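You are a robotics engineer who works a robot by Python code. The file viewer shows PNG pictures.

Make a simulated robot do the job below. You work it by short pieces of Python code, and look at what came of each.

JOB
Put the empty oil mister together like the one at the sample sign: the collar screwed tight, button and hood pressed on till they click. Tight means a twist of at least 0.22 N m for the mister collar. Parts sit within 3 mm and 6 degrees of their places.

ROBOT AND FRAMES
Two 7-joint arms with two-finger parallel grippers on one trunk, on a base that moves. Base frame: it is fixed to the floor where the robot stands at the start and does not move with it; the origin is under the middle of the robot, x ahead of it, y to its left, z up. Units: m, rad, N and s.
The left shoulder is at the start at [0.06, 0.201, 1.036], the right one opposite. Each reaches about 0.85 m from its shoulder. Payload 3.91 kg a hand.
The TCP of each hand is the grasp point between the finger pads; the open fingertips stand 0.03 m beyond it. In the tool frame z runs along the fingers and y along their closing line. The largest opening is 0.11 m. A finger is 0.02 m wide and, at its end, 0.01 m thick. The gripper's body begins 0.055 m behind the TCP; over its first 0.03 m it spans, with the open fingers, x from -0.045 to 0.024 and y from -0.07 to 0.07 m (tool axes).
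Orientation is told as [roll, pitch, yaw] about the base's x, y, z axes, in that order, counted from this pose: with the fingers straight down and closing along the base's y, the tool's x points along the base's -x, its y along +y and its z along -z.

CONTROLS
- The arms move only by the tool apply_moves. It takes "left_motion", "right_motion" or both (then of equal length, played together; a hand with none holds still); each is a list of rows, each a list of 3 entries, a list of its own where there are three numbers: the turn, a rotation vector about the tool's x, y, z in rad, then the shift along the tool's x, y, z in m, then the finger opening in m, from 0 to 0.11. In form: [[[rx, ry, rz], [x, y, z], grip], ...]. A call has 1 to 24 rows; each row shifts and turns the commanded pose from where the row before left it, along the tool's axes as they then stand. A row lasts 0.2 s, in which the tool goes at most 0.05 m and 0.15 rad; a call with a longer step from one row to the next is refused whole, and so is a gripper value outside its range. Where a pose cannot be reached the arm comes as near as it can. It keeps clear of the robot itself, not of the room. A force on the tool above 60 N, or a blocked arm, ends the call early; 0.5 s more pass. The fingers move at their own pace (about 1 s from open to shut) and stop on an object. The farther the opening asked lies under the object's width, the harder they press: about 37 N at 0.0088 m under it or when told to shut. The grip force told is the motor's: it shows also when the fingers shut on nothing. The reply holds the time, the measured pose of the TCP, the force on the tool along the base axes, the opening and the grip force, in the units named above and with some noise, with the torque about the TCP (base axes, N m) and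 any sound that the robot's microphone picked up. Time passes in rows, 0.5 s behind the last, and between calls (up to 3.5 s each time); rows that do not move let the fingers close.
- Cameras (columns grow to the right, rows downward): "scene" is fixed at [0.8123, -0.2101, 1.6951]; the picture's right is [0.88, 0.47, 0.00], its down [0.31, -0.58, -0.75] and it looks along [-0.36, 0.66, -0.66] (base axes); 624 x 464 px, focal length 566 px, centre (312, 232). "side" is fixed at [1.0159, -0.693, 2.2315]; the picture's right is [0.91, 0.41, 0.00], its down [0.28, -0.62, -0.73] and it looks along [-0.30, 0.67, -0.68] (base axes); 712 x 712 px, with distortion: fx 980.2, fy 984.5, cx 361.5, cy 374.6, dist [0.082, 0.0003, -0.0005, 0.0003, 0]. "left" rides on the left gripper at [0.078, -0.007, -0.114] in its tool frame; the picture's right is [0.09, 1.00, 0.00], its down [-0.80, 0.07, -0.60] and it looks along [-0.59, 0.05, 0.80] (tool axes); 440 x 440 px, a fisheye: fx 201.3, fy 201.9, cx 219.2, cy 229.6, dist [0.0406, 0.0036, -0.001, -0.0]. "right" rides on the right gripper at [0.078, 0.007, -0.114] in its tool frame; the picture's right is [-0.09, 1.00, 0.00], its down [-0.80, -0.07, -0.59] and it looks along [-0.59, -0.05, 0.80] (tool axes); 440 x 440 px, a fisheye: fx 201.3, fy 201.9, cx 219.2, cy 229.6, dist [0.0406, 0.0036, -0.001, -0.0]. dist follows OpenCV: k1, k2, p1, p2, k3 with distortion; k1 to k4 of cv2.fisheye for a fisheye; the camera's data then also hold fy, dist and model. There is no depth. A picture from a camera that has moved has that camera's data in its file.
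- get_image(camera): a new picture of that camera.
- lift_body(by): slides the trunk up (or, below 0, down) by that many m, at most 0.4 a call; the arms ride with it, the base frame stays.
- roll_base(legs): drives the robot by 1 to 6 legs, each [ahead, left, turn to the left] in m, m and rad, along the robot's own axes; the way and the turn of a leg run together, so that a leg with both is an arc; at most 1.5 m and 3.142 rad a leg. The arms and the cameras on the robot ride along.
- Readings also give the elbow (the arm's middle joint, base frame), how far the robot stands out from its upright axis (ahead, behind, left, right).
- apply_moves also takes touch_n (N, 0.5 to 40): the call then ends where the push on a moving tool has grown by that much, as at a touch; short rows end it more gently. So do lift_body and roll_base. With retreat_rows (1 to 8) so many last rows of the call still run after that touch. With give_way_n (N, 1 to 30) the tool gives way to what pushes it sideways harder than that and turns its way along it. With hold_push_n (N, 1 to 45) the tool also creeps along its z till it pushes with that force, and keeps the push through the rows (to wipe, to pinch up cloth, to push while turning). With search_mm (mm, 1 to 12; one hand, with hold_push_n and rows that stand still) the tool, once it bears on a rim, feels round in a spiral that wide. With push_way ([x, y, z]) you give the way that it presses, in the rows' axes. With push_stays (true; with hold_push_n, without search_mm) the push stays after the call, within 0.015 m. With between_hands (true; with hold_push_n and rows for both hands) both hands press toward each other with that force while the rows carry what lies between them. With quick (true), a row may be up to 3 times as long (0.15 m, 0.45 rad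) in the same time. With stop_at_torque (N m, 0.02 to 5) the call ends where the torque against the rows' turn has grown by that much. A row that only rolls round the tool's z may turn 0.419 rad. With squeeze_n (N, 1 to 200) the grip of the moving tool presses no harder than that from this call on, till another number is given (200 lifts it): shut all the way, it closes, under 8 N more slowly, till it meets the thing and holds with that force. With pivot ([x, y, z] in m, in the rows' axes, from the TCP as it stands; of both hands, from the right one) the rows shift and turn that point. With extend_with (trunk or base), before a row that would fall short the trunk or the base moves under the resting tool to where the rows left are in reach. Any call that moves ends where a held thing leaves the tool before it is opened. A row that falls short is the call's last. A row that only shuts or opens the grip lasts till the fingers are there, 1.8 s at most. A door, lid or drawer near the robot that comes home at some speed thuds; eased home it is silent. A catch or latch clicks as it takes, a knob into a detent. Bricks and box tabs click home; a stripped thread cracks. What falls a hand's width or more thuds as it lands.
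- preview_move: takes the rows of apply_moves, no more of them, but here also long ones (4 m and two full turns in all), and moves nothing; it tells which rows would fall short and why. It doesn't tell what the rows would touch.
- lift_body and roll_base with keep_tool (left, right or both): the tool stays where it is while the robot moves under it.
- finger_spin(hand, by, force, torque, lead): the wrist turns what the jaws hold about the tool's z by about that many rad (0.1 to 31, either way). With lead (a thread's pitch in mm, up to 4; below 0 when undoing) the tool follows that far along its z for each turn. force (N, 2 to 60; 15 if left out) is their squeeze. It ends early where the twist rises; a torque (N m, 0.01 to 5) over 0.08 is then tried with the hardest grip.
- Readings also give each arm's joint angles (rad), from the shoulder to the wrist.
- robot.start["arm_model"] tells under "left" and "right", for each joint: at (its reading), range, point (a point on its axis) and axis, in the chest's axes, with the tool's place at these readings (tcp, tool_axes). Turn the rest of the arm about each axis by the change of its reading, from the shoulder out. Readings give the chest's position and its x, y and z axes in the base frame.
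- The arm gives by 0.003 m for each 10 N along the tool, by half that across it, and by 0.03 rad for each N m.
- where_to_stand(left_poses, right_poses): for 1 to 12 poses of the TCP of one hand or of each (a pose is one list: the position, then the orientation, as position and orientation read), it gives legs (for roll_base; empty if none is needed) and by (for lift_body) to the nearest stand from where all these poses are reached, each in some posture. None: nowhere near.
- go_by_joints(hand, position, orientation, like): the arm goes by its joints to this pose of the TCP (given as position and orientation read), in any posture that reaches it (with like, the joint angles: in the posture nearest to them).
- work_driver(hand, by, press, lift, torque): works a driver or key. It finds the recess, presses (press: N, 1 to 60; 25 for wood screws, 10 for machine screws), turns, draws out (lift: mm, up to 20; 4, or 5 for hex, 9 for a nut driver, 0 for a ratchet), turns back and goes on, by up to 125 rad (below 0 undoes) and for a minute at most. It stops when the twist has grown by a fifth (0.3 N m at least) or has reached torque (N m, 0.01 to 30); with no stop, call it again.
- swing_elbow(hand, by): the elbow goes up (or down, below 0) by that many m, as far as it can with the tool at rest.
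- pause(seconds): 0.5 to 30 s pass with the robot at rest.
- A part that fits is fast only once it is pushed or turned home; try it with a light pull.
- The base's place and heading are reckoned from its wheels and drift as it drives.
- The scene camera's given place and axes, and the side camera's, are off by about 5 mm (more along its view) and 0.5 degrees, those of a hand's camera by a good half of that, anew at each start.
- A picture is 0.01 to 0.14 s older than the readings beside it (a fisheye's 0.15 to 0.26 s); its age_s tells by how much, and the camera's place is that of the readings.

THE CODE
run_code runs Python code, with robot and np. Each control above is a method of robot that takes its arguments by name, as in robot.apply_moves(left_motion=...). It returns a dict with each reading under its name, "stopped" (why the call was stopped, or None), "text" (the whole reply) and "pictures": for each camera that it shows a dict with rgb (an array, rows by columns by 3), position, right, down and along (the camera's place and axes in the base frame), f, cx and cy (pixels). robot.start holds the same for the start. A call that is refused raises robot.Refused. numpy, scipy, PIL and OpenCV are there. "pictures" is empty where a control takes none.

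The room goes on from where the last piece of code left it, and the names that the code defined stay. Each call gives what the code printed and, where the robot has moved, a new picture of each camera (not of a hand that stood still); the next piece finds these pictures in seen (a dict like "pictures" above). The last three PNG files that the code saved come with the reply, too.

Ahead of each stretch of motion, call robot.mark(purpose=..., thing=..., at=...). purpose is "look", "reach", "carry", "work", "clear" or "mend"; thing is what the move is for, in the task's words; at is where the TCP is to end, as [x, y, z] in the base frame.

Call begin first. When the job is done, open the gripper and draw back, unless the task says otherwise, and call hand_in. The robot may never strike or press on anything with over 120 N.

Request:
begin()

```text
The code runs in /workdir/runs/start0.
t: 0.0
left_position: [0.3326, 0.4827, 1.1734]
left_orientation: [0.0, 0.002, 0.0]
left_force: [0.1, 0.5, 1.3]
left_moment: [-0.02, 0.01, 0.01]
left_opening: 0.1101
left_grasp_force: 0.1
left_joint angles: [0.469, 0.021, -0.023, 1.285, -0.307, 1.66, -0.548]
left_elbow: [0.0664, 0.3204, 1.3543]
right_position: [0.3769, 0.0054, 1.1825]
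right_orientation: [0.001, -0.002, 0.001]
right_force: [0.1, 0.1, 0.2]
right_moment: [-0.01, 0.05, -0.01]
right_opening: 0.1099
right_grasp_force: 0.0
right_joint angles: [1.63, -0.77, 1.761, 1.318, 0.414, 1.703, 0.22]
right_elbow: [0.0737, -0.0623, 1.3441]
trunk travel left (down, up): [-0.48, 0.11]
robot x, y, heading: [0.0002, 0.0002, 0.0]
stands out: [0.422, 0.287, 0.554, 0.287]
chest position: [0.0009, 0.0015, 1.0359]
chest axes: [[1.0, 0.0, -0.0011], [0.0, 1.0, -0.0013], [0.0011, 0.0013, 1.0]]
at 0 s; pictures: scene, right, left, side
```

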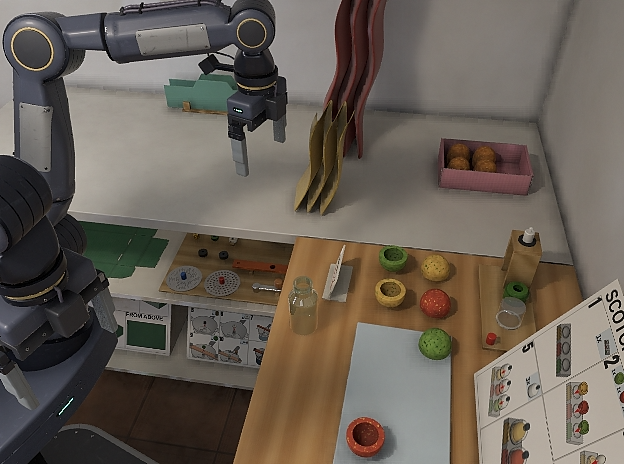

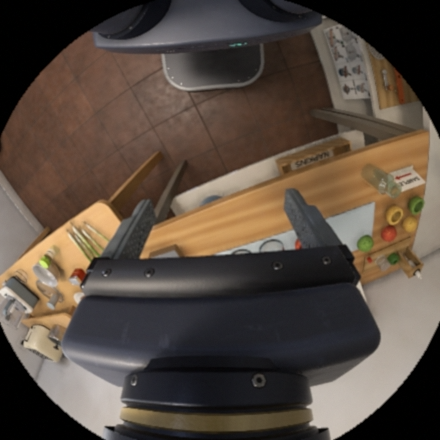

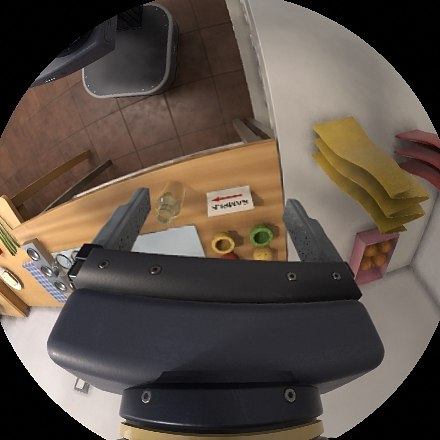

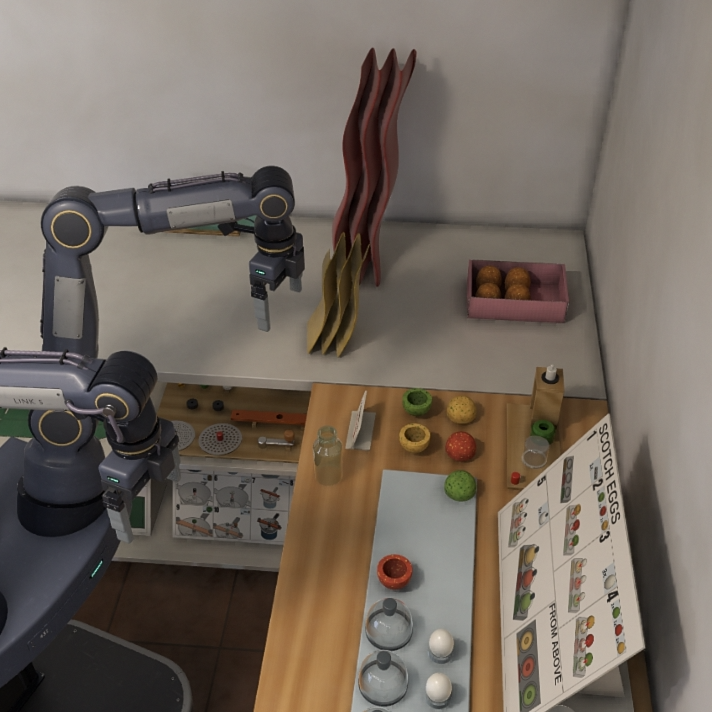

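```python
import cv2, json
from PIL import Image
print(robot.start.keys())
for k,p in robot.start['pictures'].items():
    print(k,{a:b for a,b in p.items() if a!='rgb'})
def crop(p,x0,y0,x1,y1,s,name):
    im=p['rgb'] if isinstance(p,dict) else p
    c=np.asarray(im)[y0:y1,x0:x1].astype(np.uint8)
    c=cv2.resize(c,None,fx=s,fy=s,interpolation=cv2.INTER_CUBIC)
    Image.fromarray(c).save(name)
P=robot.start['pictures']
crop(P['scene'],270,210,560,370,4,'a.png')
crop(P['side'],290,350,600,520,4,'b.png')
crop(P['left'],120,150,300,270,6,'c.png')
print(robot.start['arm_model'])
```

```text
dict_keys(['stopped', 'text', 't', 'left_position', 'left_orientation', 'left_force', 'left_moment', 'left_opening', 'left_grasp_force', 'left_joint angles', 'left_elbow', 'right_position', 'right_orientation', 'right_force', 'right_moment', 'right_opening', 'right_grasp_force', 'right_joint angles', 'right_elbow', 'trunk travel left (down, up)', 'robot x, y, heading', 'stands out', 'chest position', 'chest axes', 'pictures', 'arm_model'])
scene {'position': array([ 0.8123, -0.2101,  1.6951]), 'right': array([0.8811, 0.473 , 0.    ]), 'down': array([ 0.3103, -0.5781, -0.7546]), 'along': array([-0.3569,  0.6649, -0.6562]), 'f': 566.3, 'cx': 312.0, 'cy': 232.0, 'age_s': 0.043}
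right {'position': array([0.2994, 0.0113, 1.2944]), 'right': array([ 8.90e-02,  9.96e-01, -1.00e-04]), 'down': array([ 0.8003, -0.0715,  0.5953]), 'along': array([ 0.593 , -0.053 , -0.8035]), 'f': 201.3, 'cx': 219.2, 'cy': 229.6, 'fy': 201.9, 'dist': array([ 0.0406,  0.0036, -0.001 , -0.    ]), 'model': 'fisheye', 'age_s': 0.232}
left {'position': array([0.2549, 0.4768, 1.2879]), 'right': array([-0.0878,  0.9961, -0.0011]), 'down': array([0.8014, 0.0713, 0.5939]), 'along': array([ 0.5917,  0.0514, -0.8045]), 'f': 201.3, 'cx': 219.2, 'cy': 229.6, 'fy': 201.9, 'dist': array([ 0.0406,  0.0036, -0.001 , -0.    ]), 'model': 'fisheye', 'age_s': 0.219}
side {'position': array([ 1.0159, -0.693 ,  2.2315]), 'right': array([0.9117, 0.4109, 0.    ]), 'down': array([ 0.2794, -0.6199, -0.7333]), 'along': array([-0.3013,  0.6685, -0.6799]), 'f': 980.2, 'cx': 361.5, 'cy': 374.6, 'fy': 984.5, 'dist': array([ 0.082 ,  0.0003, -0.0005,  0.0003,  0.    ]), 'model': 'radial', 'age_s': 0.045}
{'left': {'at': [0.47019, 0.02094, -0.02234, 1.28474, -0.30805, 1.66033, -0.54751], 'range': [[-2.25147, 2.25147], [-1.46608, 2.05949], [-2.56563, 2.56563], [0.03491, 2.6529], [-2.86234, 2.86234], [-2.00713, 2.00713], [-3.00197, 3.00197]], 'point': [[0.0591, 0.1451, -0.1507], [0.0589, 0.2001, 0.0005], [0.0607, 0.2356, 0.0955], [0.0649, 0.3186, 0.317], [0.1498, 0.3703, 0.3261], [0.3302, 0.4803, 0.3455], [0.3303, 0.4804, 0.2755]], 'axis': [[-0.001, 0.3417, 0.9398], [-0.4528, 0.8378, -0.3051], [-0.0177, -0.3506, -0.9364], [-0.4726, 0.8283, -0.3011], [-0.8504, -0.5183, -0.0911], [-0.5205, 0.8539, 0.0008], [-0.0011, -0.0016, 1.0]], 'slides': [False, False, False, False, False, False, False], 'tcp': [0.3304, 0.4806, 0.1405], 'tool_axes': [[-1.0, 0.0, -0.0011], [0.0, 1.0, 0.0016], [0.0011, 0.0016, -1.0]]}, 'right':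 {'at': [1.63049, -0.77056, 1.76156, 1.31703, 0.41312, 1.70362, 0.22026], 'range': [[-2.25147, 2.25147], [-1.46608, 2.05949], [-2.56563, 2.56563], [0.03491, 2.6529], [-2.86234, 2.86234], [-2.00713, 2.00713], [-3.00197, 3.00197]], 'point': [[0.0591, -0.1474, -0.1511], [0.0589, -0.2027, 0.0], [0.063, -0.1616, 0.0926], [0.0726, -0.0655, 0.3086], [0.1692, -0.044, 0.3222], [0.3743, 0.0019, 0.351], [0.3745, 0.002, 0.281]], 'axis': [[0.001, 0.3441, -0.9389], [0.9983, -0.056, -0.0195], [0.0406, 0.4059, 0.913], [-0.1469, 0.9063, -0.3964], [0.9669, 0.2161, 0.1359], [-0.2183, 0.9759, 0.0014], [0.0031, 0.0021, -1.0]], 'slides': [False, False, False, False, False, False, False], 'tcp': [0.3749, 0.0023, 0.146], 'tool_axes': [[-1.0, 0.0002, -0.0031], [0.0002, 1.0, 0.0021], [0.0031, 0.0021, -1.0]]}}
at 0 s; pictures: a.png, b.png, c.png
```

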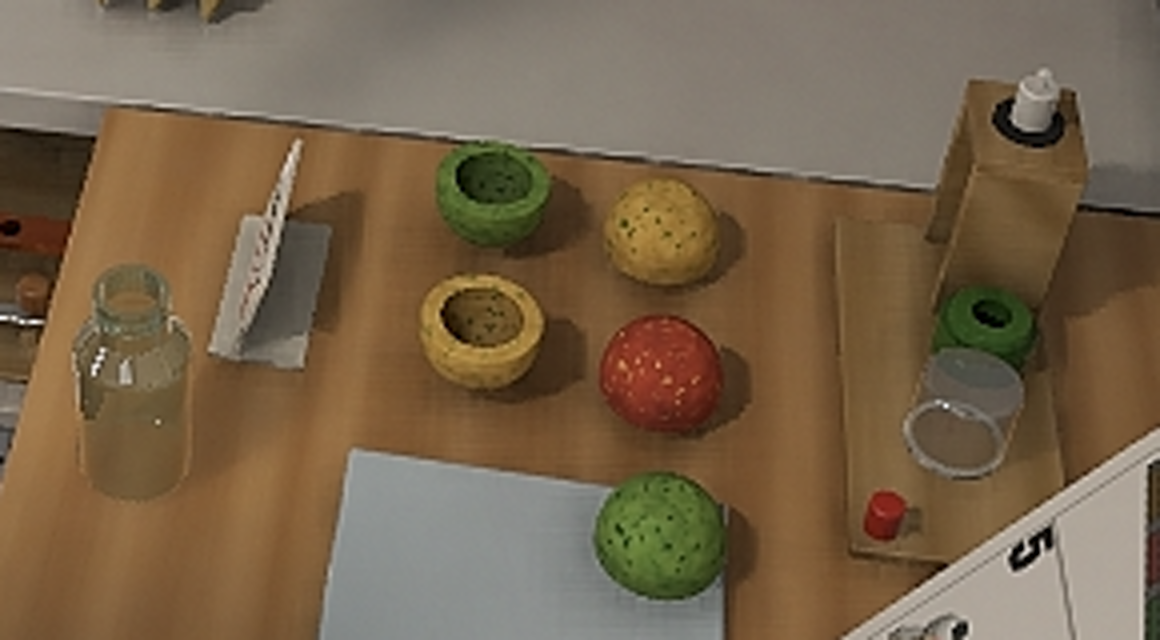

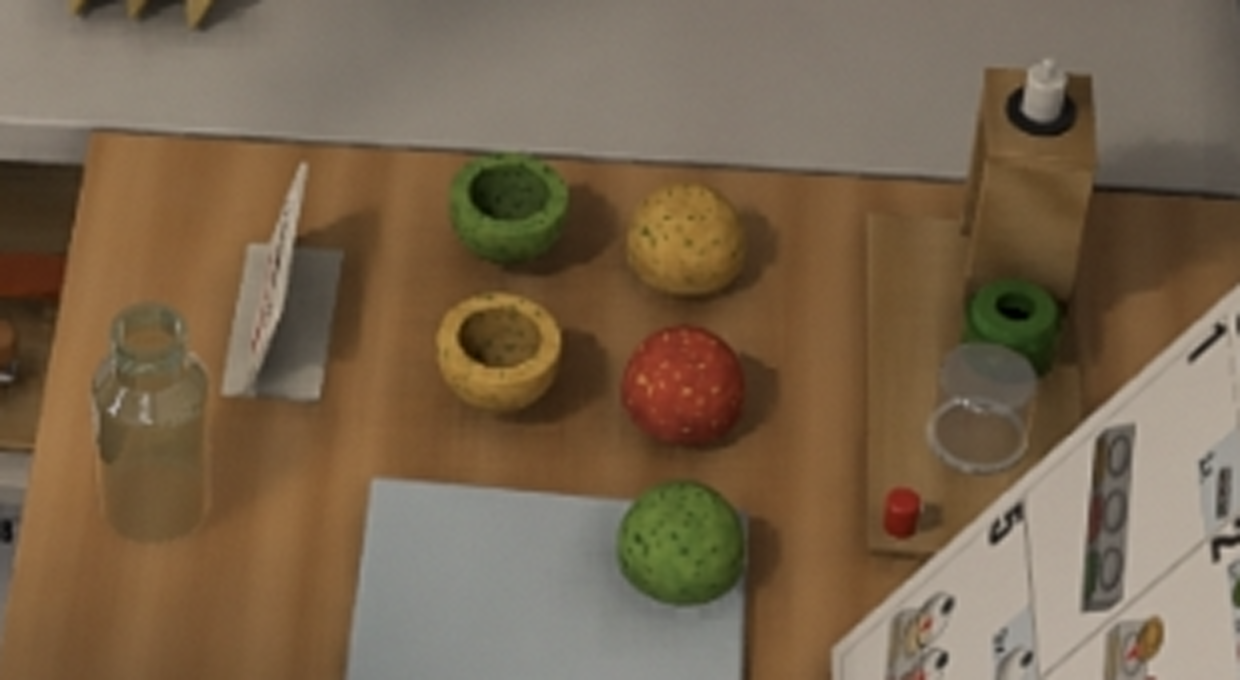

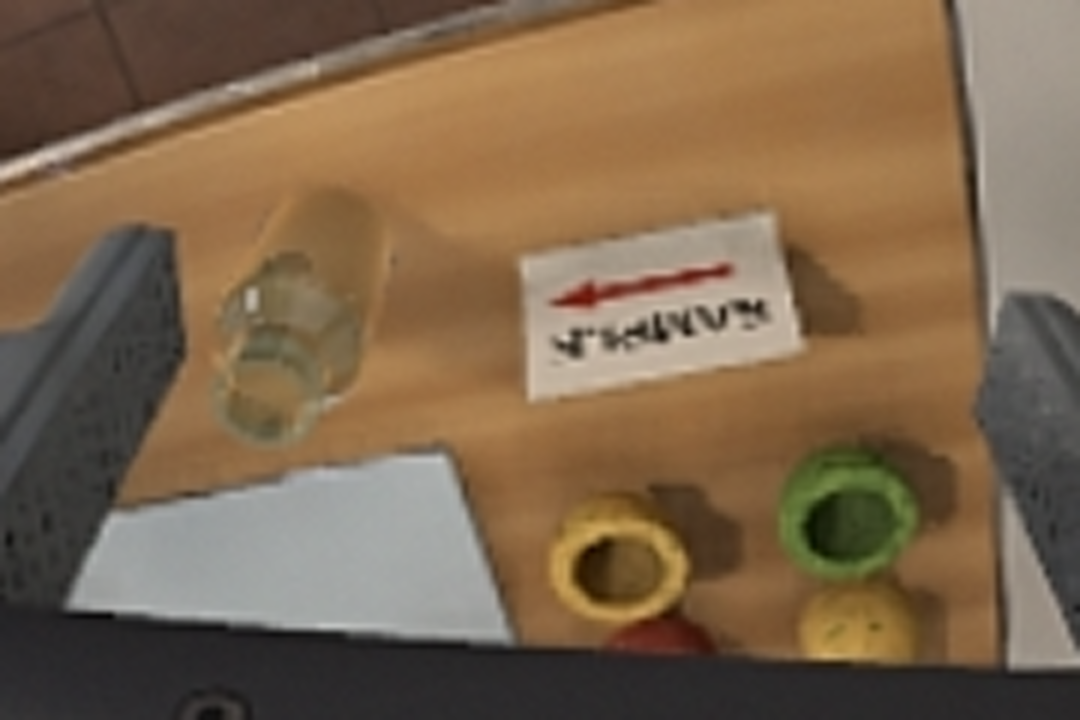

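```python
crop(P['right'],0,120,220,380,5,'a.png')
crop(P['right'],220,100,440,320,5,'b.png')
crop(P['left'],0,150,150,330,7,'c.png')
```

```text
at 0 s; pictures: a.png, b.png, c.png
```

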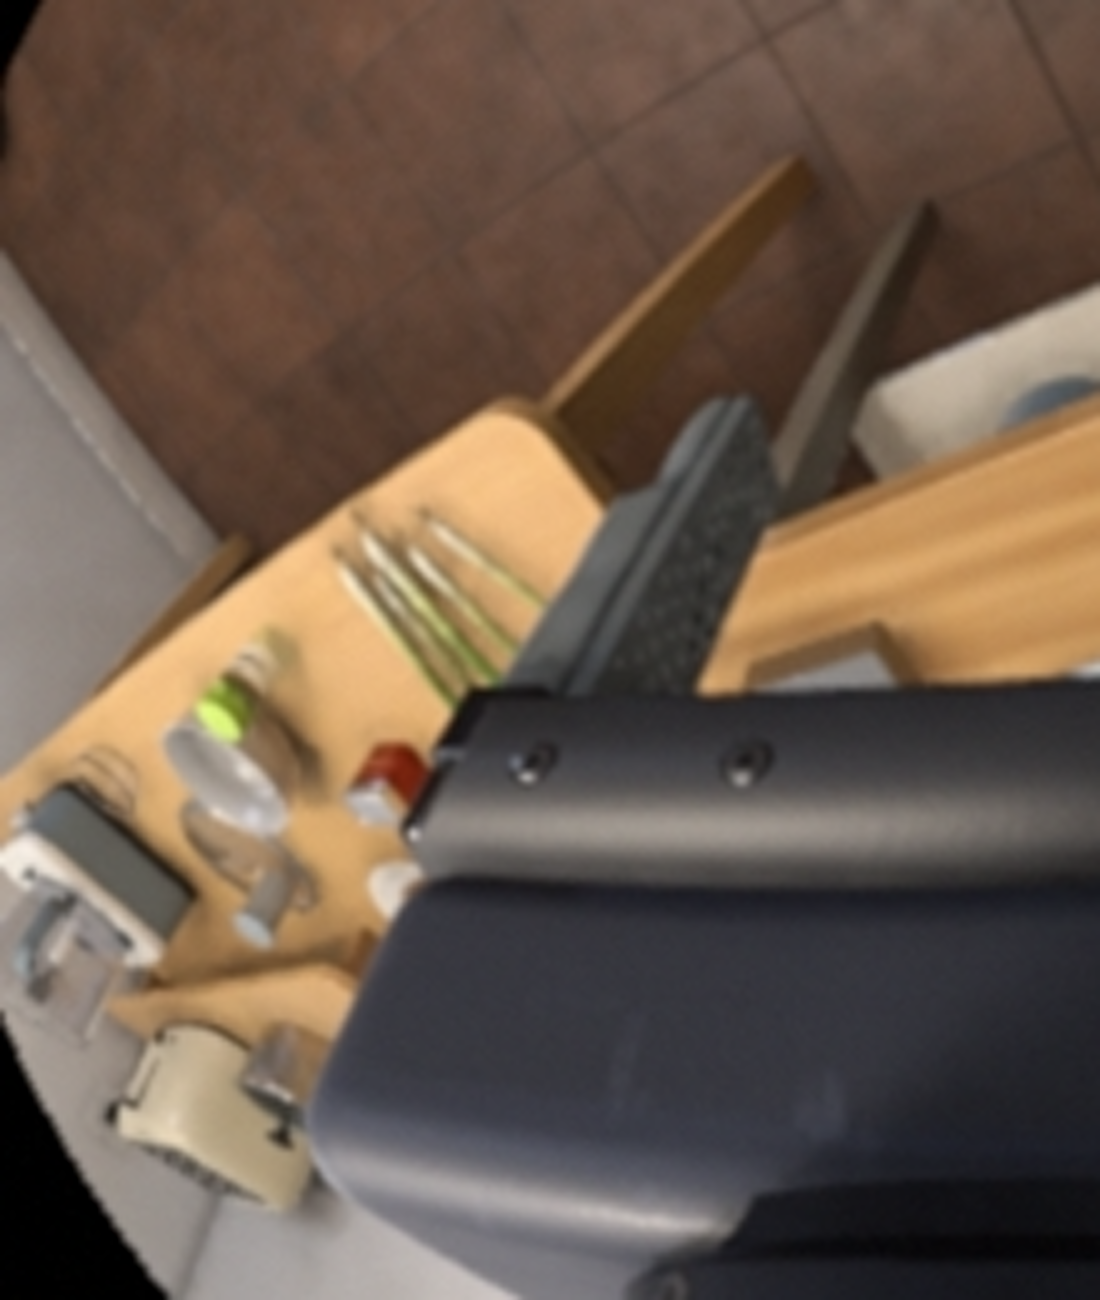

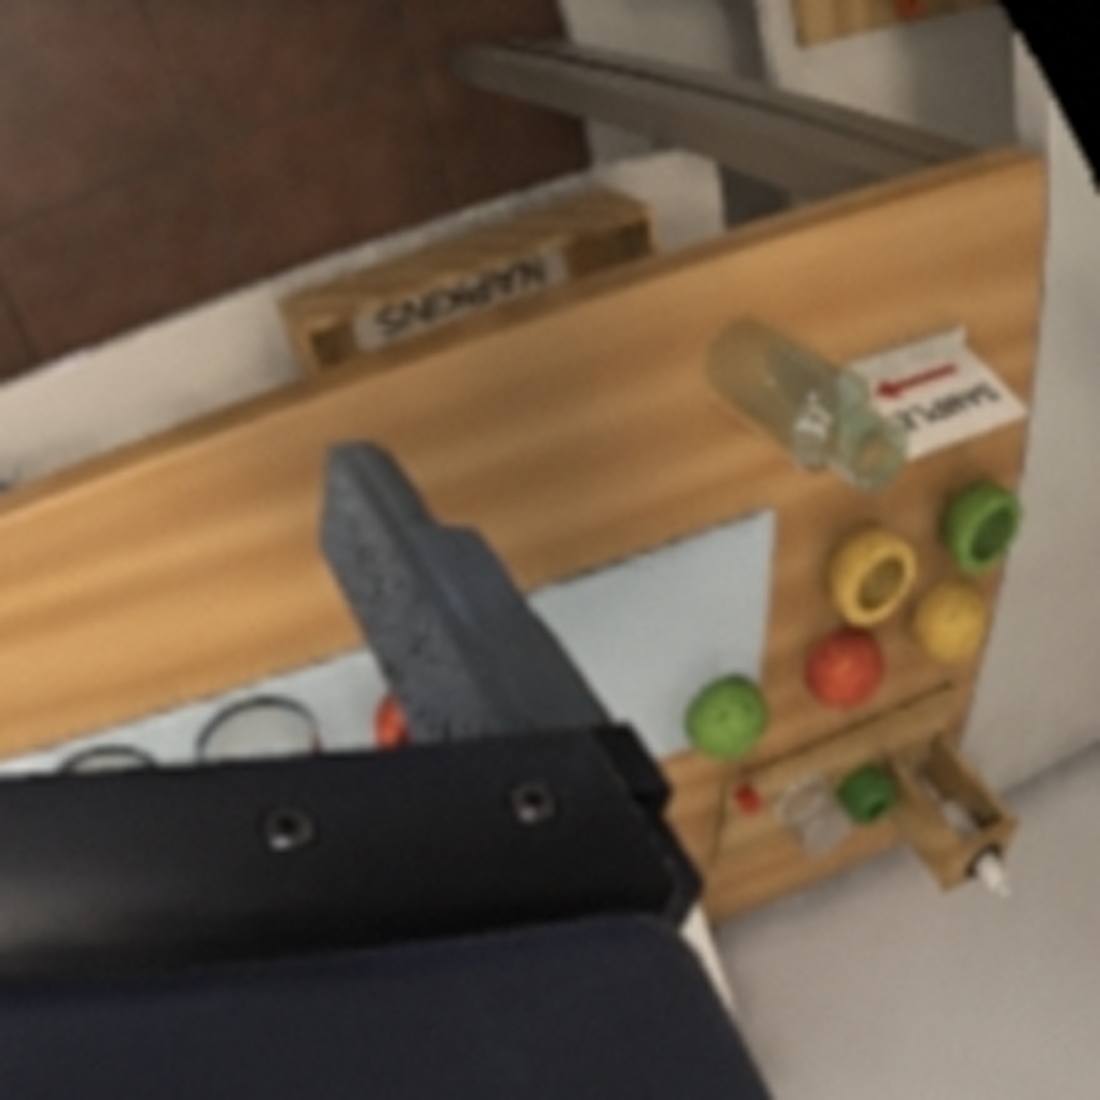

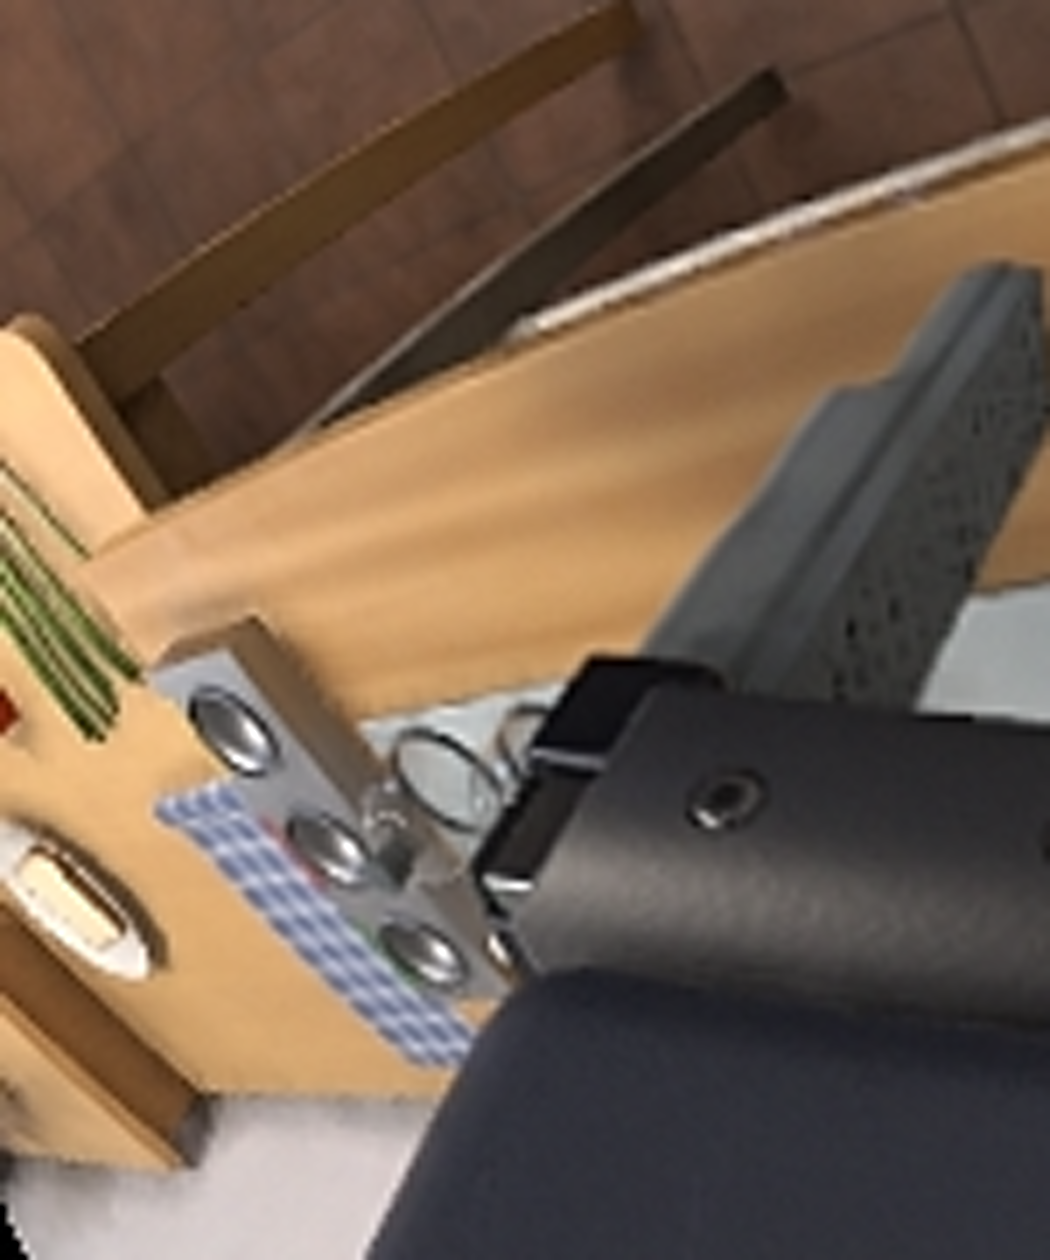

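```python
crop(P['side'],330,400,712,712,3,'a.png')
crop(P['side'],130,180,620,560,2.5,'b.png')
crop(P['scene'],0,0,624,464,2,'c.png')
def Kof(p): return np.array([[p['f'],0,p['cx']],[0,p.get('fy',p['f']),p['cy']],[0,0,1.]])
def Rof(p): return np.array([p['right'],p['down'],p['along']],float)
def ray(p,u,v):
    K=Kof(p); pt=np.array([[[u,v]]],float)
    m=p.get('model')
    if m=='fisheye': x=cv2.fisheye.undistortPoints(pt,K,np.array(p['dist'],float))[0,0]
    elif m=='radial': x=cv2.undistortPoints(pt,K,np.array(p['dist'],float))[0,0]
    else: x=np.array([(u-p['cx'])/p['f'],(v-p['cy'])/p['f']])
    d=Rof(p).T@np.array([x[0],x[1],1.]); return np.array(p['position'],float),d/np.linalg.norm(d)
def proj(p,X):
    X=np.atleast_2d(np.array(X,float)); c=(X-np.array(p['position']))@Rof(p).T
    m=p.get('model'); fy=p.get('fy',p['f'])
    if m=='fisheye':
        r=np.hypot(c[:,0],c[:,1]); th=np.arctan2(r,c[:,2]); k=p['dist']
        td=th*(1+k[0]*th**2+k[1]*th**4+k[2]*th**6+k[3]*th**8); s=td/np.maximum(r,1e-12)
        x=c[:,0]*s; y=c[:,1]*s
    else:
        x=c[:,0]/c[:,2]; y=c[:,1]/c[:,2]
        if m=='radial':
            k1,k2,p1,p2,k3=p['dist']; r2=x*x+y*y; g=1+k1*r2+k2*r2**2+k3*r2**3
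            x,y=x*g+2*p1*x*y+p2*(r2+2*x*x), y*g+p1*(r2+2*y*y)+2*p2*x*y
    o=np.stack([p['f']*x+p['cx'],fy*y+p['cy']],1)
    return o[0] if len(o)==1 else o
def tri(*obs):
    A=np.zeros((3,3)); b=np.zeros(3); rs=[ray(*o) for o in obs]
    for o,d in rs:
        M=np.eye(3)-np.outer(d,d); A+=M; b+=M@o
    X=np.linalg.solve(A,b)
    return X,[float(np.linalg.norm(np.cross(X-o,d))) for o,d in rs]
def onz(p,u,v,z):
    o,d=ray(p,u,v); return o+d*(z-o[2])/d[2]
np.set_printoptions(precision=4,suppress=True)
sc,sd,L,Rr=P['scene'],P['side'],P['left'],P['right']
def S(x,y): return (sc,270+x/4-.375,210+y/4-.375)
def D(x,y): return (sd,290+x/4-.375,350+y/4-.375)
def LL(x,y): return (L,120+x/6-.42,150+y/6-.42)
def RR(x,y): return (Rr,220+x/5-.4,100+y/5-.4)
print('bottle mouth',tri(S(132,289),D(149,329),LL(268,400),RR(874,460)))
print('mat corner',tri(S(352,449),D(372,479),LL(447,452),RR(775,511)))
print('table corner',tri(S(105,107),D(92,131),RR(1043,155)))
print('pump tip',tri(S(1045,73),D(1048,63),RR(1003,890)))
print('collar hole',tri(S(990,313),D(1014,305),RR(877,802)))
print('button top',tri(S(887,501),D(903,498),RR(752,803)))
print('hood top',tri(S(973,383),D(988,380)))
print('yellow bowl',tri(S(482,315),D(499,335),LL(620,567),RR(884,583)))
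print('green bowl',tri(S(494,178),D(509,190),LL(850,520),RR(993,528)))
```

```text
bottle mouth (array([0.4665, 0.3892, 0.9715]), [0.0064950764137267445, 0.005765810210735562, 0.001078076196140427, 0.0033590681337223724])
mat corner (array([0.5559, 0.4376, 0.8659]), [0.00599523755928353, 0.006841135637815507, 0.00046452250218968305, 0.0005084445890231881])
table corner (array([0.3292, 0.6016, 0.8571]), [0.006746883818943724, 0.006408403401638809, 0.0013962779727168975])
pump tip (array([0.7877, 0.684 , 1.0063]), [0.006883380859900161, 0.005614487785152624, 0.001691662772804852])
collar hole (array([0.7994, 0.6389, 0.8934]), [0.0065415033030000415, 0.00552872961404456, 0.0012502324820423984])
button top (array([0.7864, 0.5091, 0.8841]), [0.006279344659023068, 0.004890194705111487, 0.0018991762852107125])
hood top (array([0.8091, 0.5165, 0.9675]), [0.0033848517469822984, 0.0033848517469822624])
yellow bowl (array([0.5862, 0.5151, 0.9005]), [0.0061777474299365125, 0.006080890288167321, 0.0015004526714230873, 0.0013440582532021706])
green bowl (array([0.5538, 0.609 , 0.8979]), [0.006951842314912941, 0.005853320190297281, 0.0008787422384361679, 0.00035363962863433983])
at 0 s; pictures: a.png, b.png, c.png
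```

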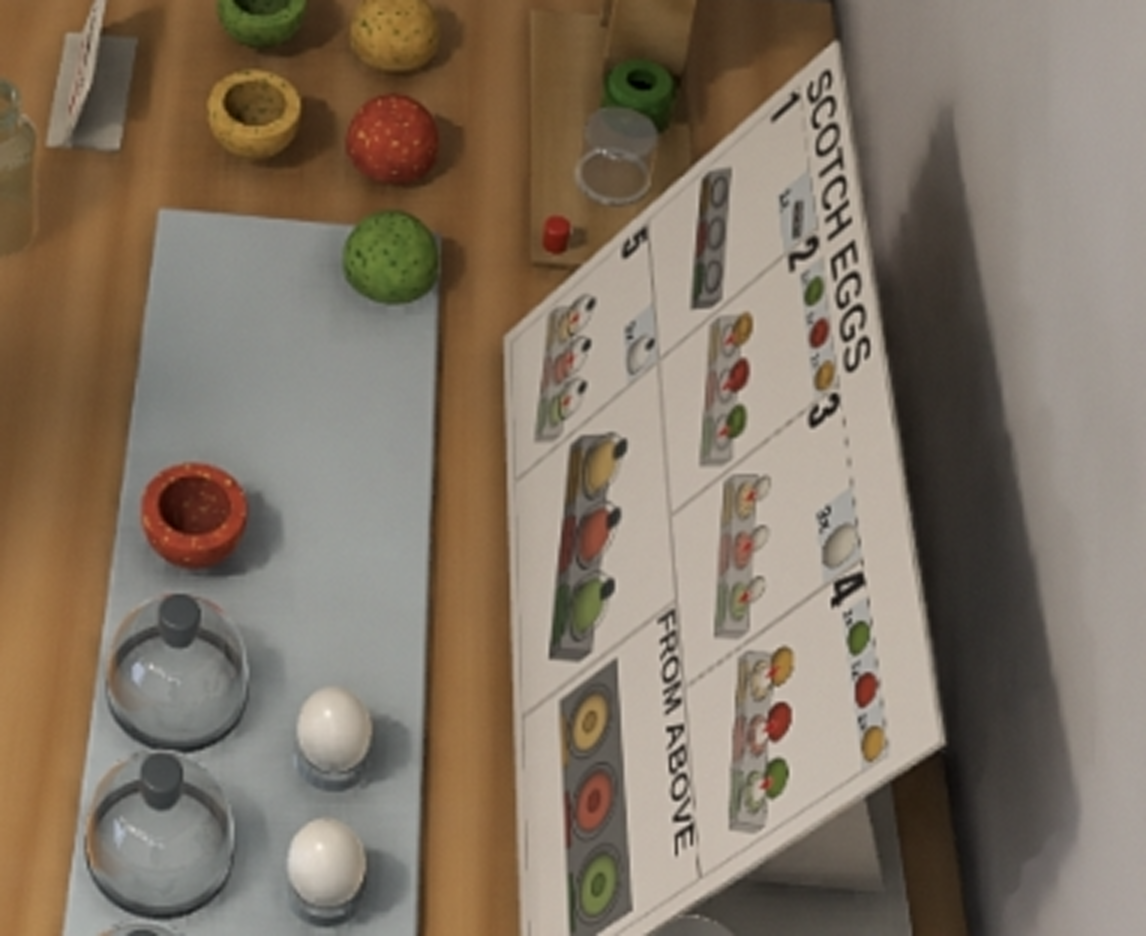

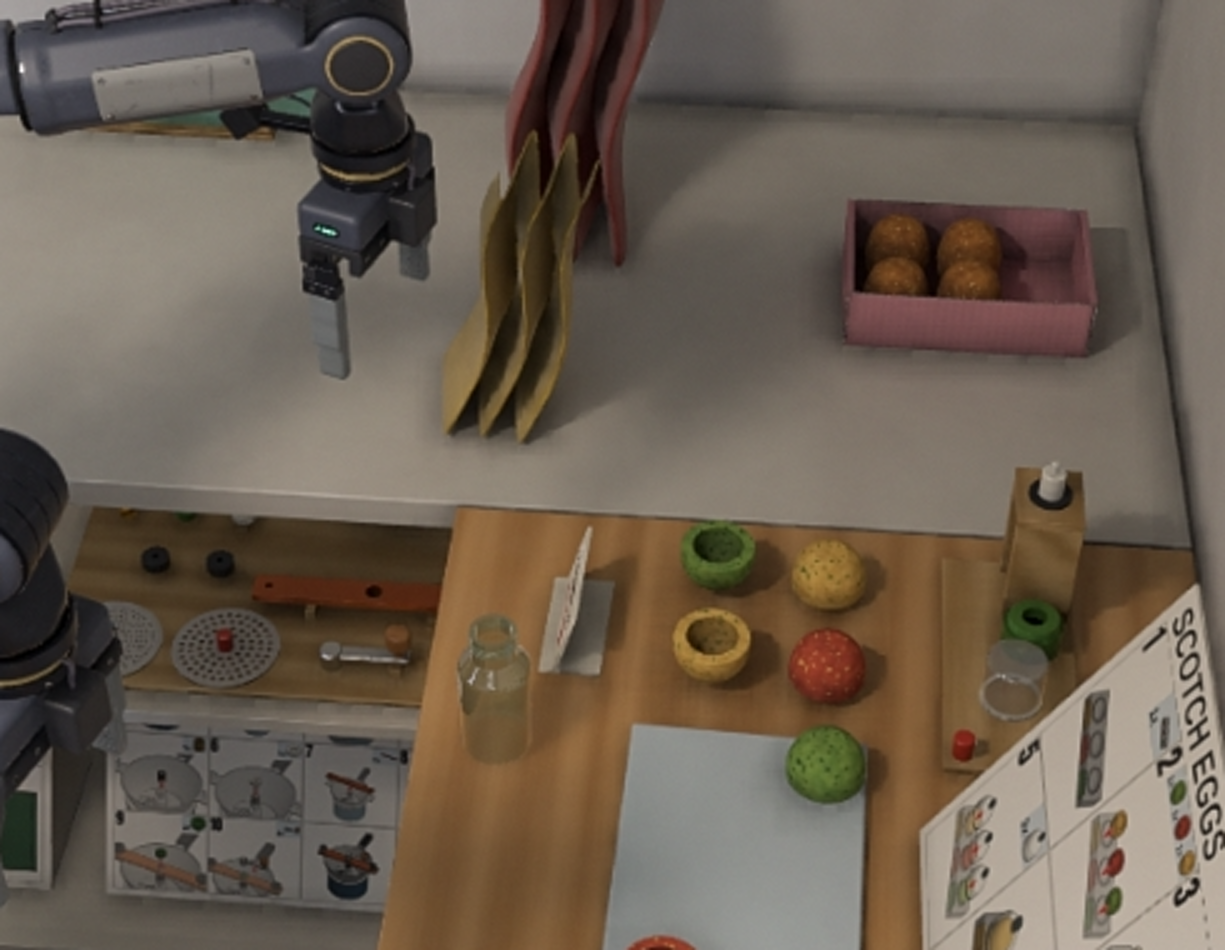

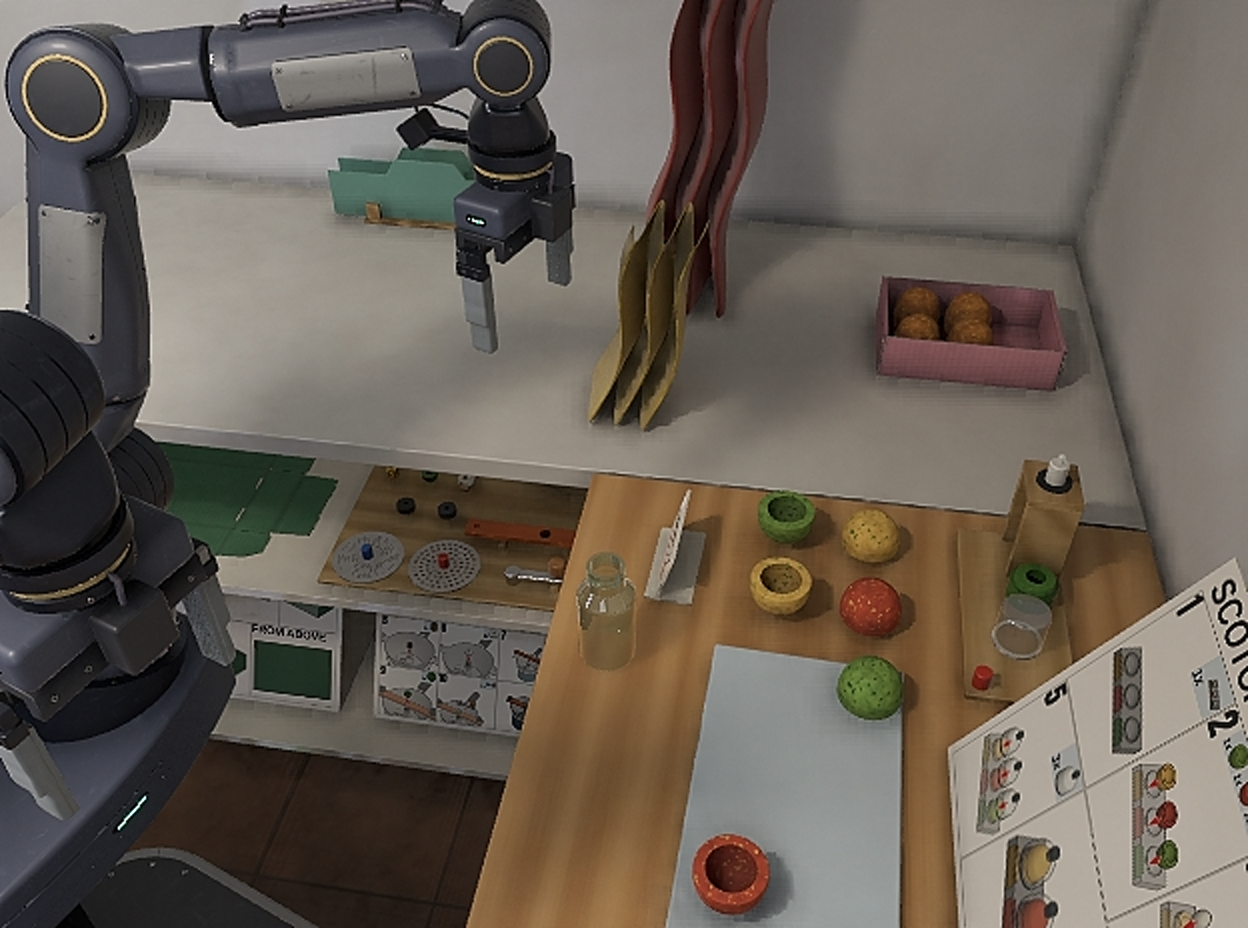

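```python
def avg(cam,n=8):
    ims=[]
    for i in range(n):
        r=robot.get_image(camera=cam); p=r['pictures'][cam]; ims.append(p['rgb'].astype(float))
    p=dict(p); p['rgb']=np.mean(ims,0); return p,r
A0={}
for c in ['scene','side','left','right']:
    A0[c],r=avg(c)
print(r['text'])
z=0.86
for n,uv in dict(corner=(313,383),edge=(256,711),edge2=(283,556),back=(607,400),backedge=(652,708),cardBL=(498,512),cardBL2=(504,711),matL=(383,470),matL2=(351,711),counterEdge=(160,373),tray1=(507,403),tray2=(507,487)).items():
    print(n,onz(sd,*uv,z))
print('card top',tri((sc,618,279),(sd,608,414)))
print('card bl',tri((sc,474,374),(sd,498,512)))
print('sign top',tri(S(299,140),D(304,163),LL(805,350),RR(1025,412)))
print('sign top near',tri(S(270,265),D(288,295),LL(530,402)))
print('sign bot near',tri(S(228,357),D(245,395),LL(520,258)))
print('leg foot',onz(Rr,312,113,0),onz(Rr,185,161,0))
for uv in [(163,52),(165,75),(185,90),(240,88),(262,70),(263,45)]: print('base',onz(Rr,*uv,0.2),onz(Rr,*uv,0.3))
crop(A0['scene'],465,215,565,360,8,'a.png')
crop(A0['side'],490,355,590,500,8,'b.png')
crop(A0['side'],300,380,390,495,9,'c.png')
```

```text
taken
corner [0.3283 0.592  0.86  ]
edge [ 0.5667 -0.0798  0.86  ]
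edge2 [0.4725 0.1855 0.86  ]
back [0.8844 0.7888 0.86  ]
backedge [1.1016 0.17   0.86  ]
cardBL [0.7776 0.4283 0.86  ]
cardBL2 [0.9039 0.0727 0.86  ]
matL [0.5515 0.4348 0.86  ]
matL2 [ 0.6962 -0.022   0.86  ]
counterEdge [0.0287 0.4897 0.86  ]
tray1 [0.7064 0.699  0.86  ]
tray2 [0.7742 0.4905 0.86  ]
card top (array([0.9211, 0.4402, 1.1574]), [0.0016658758262492925, 0.0016658758262493836])
card bl (array([0.7861, 0.3962, 0.9059]), [0.004353481723191999, 0.004353481723192036])
sign top (array([0.4636, 0.5678, 0.9178]), [0.005967772743820509, 0.00716434798655597, 0.0013009233801978936, 0.0018505901885400974])
sign top near (array([0.4927, 0.4749, 0.924 ]), [0.006284813020554255, 0.0032829327515553402, 0.003003297210173262])
sign bot near (array([0.4726, 0.4682, 0.8539]), [0.008751078086640118, 0.00293788504051564, 0.005878045930307274])
leg foot [0.3955 0.5919 0.    ] [ 0.6735 -0.2494  0.    ]
base [ 0.0185 -0.2372  0.2   ] [ 0.0442 -0.2145  0.3   ]
base [ 0.1399 -0.2431  0.2   ] [ 0.1544 -0.2199  0.3   ]
base [ 0.2345 -0.1536  0.2   ] [ 0.2405 -0.1385  0.3   ]
base [0.252  0.1186 0.2   ] [0.2563 0.1088 0.3   ]
base [0.1623 0.2334 0.2   ] [0.1748 0.2131 0.3   ]
base [0.032 0.246 0.2  ] [0.0564 0.2245 0.3   ]
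at 0 s; pictures: a.png, b.png, c.png
```

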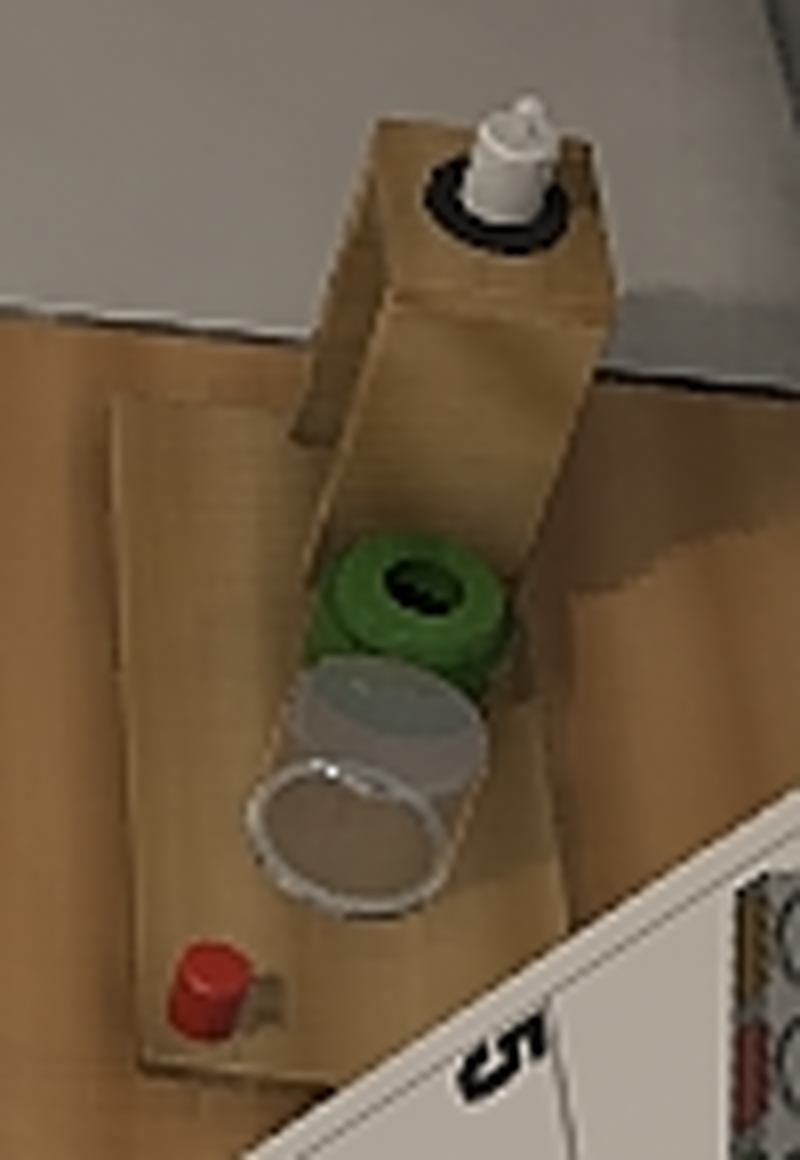

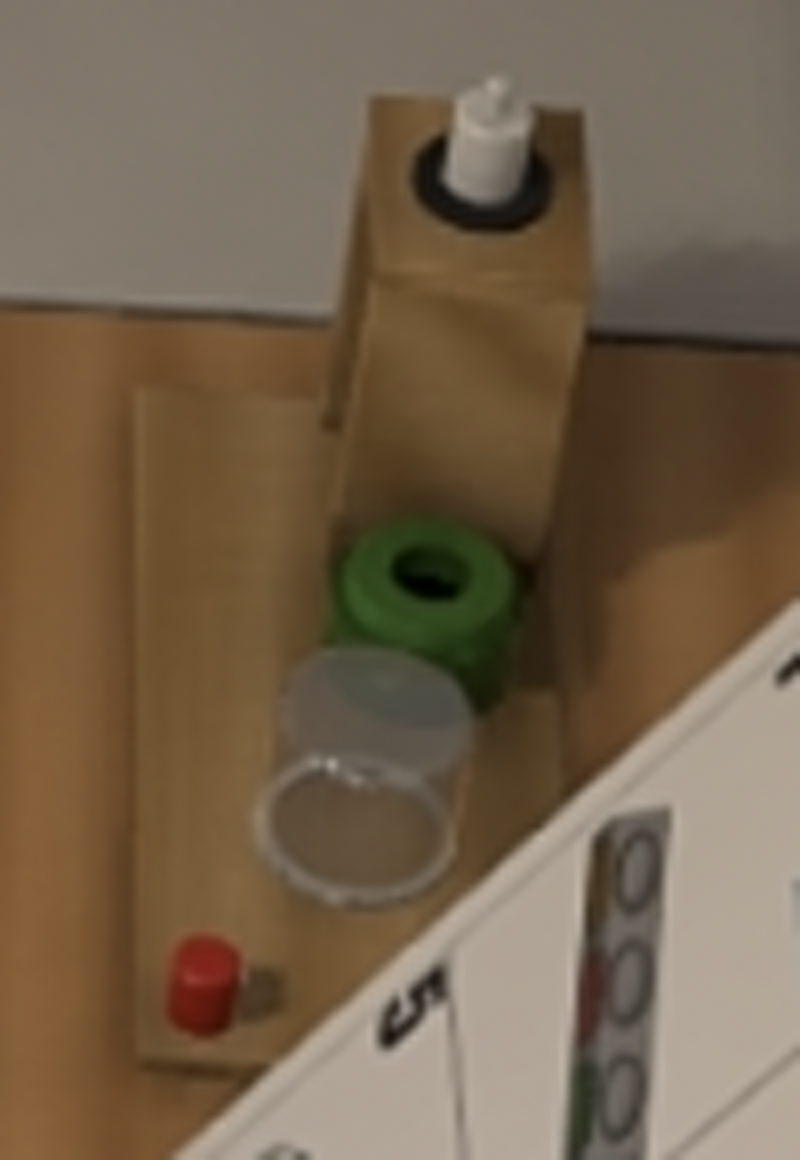

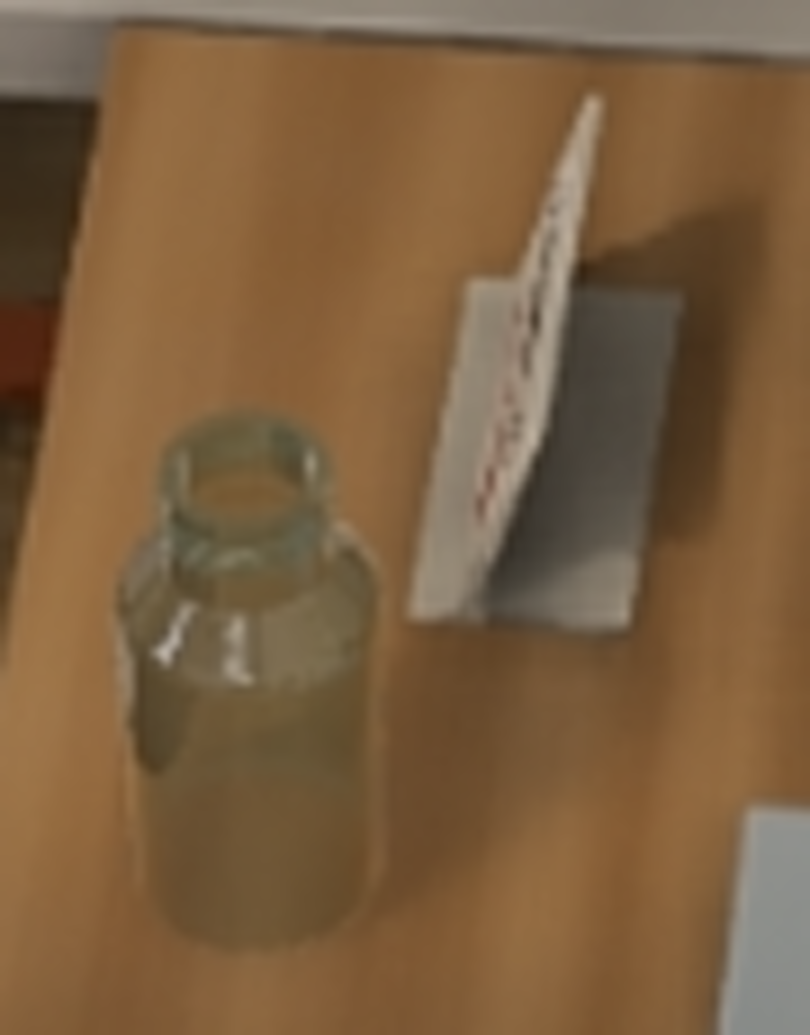

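```python
crop(A0['side'],490,640,690,712,6,'a.png')
crop(A0['left'],10,220,110,320,10,'b.png')
crop(A0['right'],130,90,440,280,4,'c.png')
for z in (0.86,0.95,1.0,1.05): print(onz(sd,561,706,z))
```

```text
[0.9787 0.116  0.86  ]
[0.9811 0.0629 0.95  ]
[0.9825 0.0334 1.    ]
[0.9838 0.0039 1.05  ]
at 0 s; pictures: a.png, b.png, c.png
```

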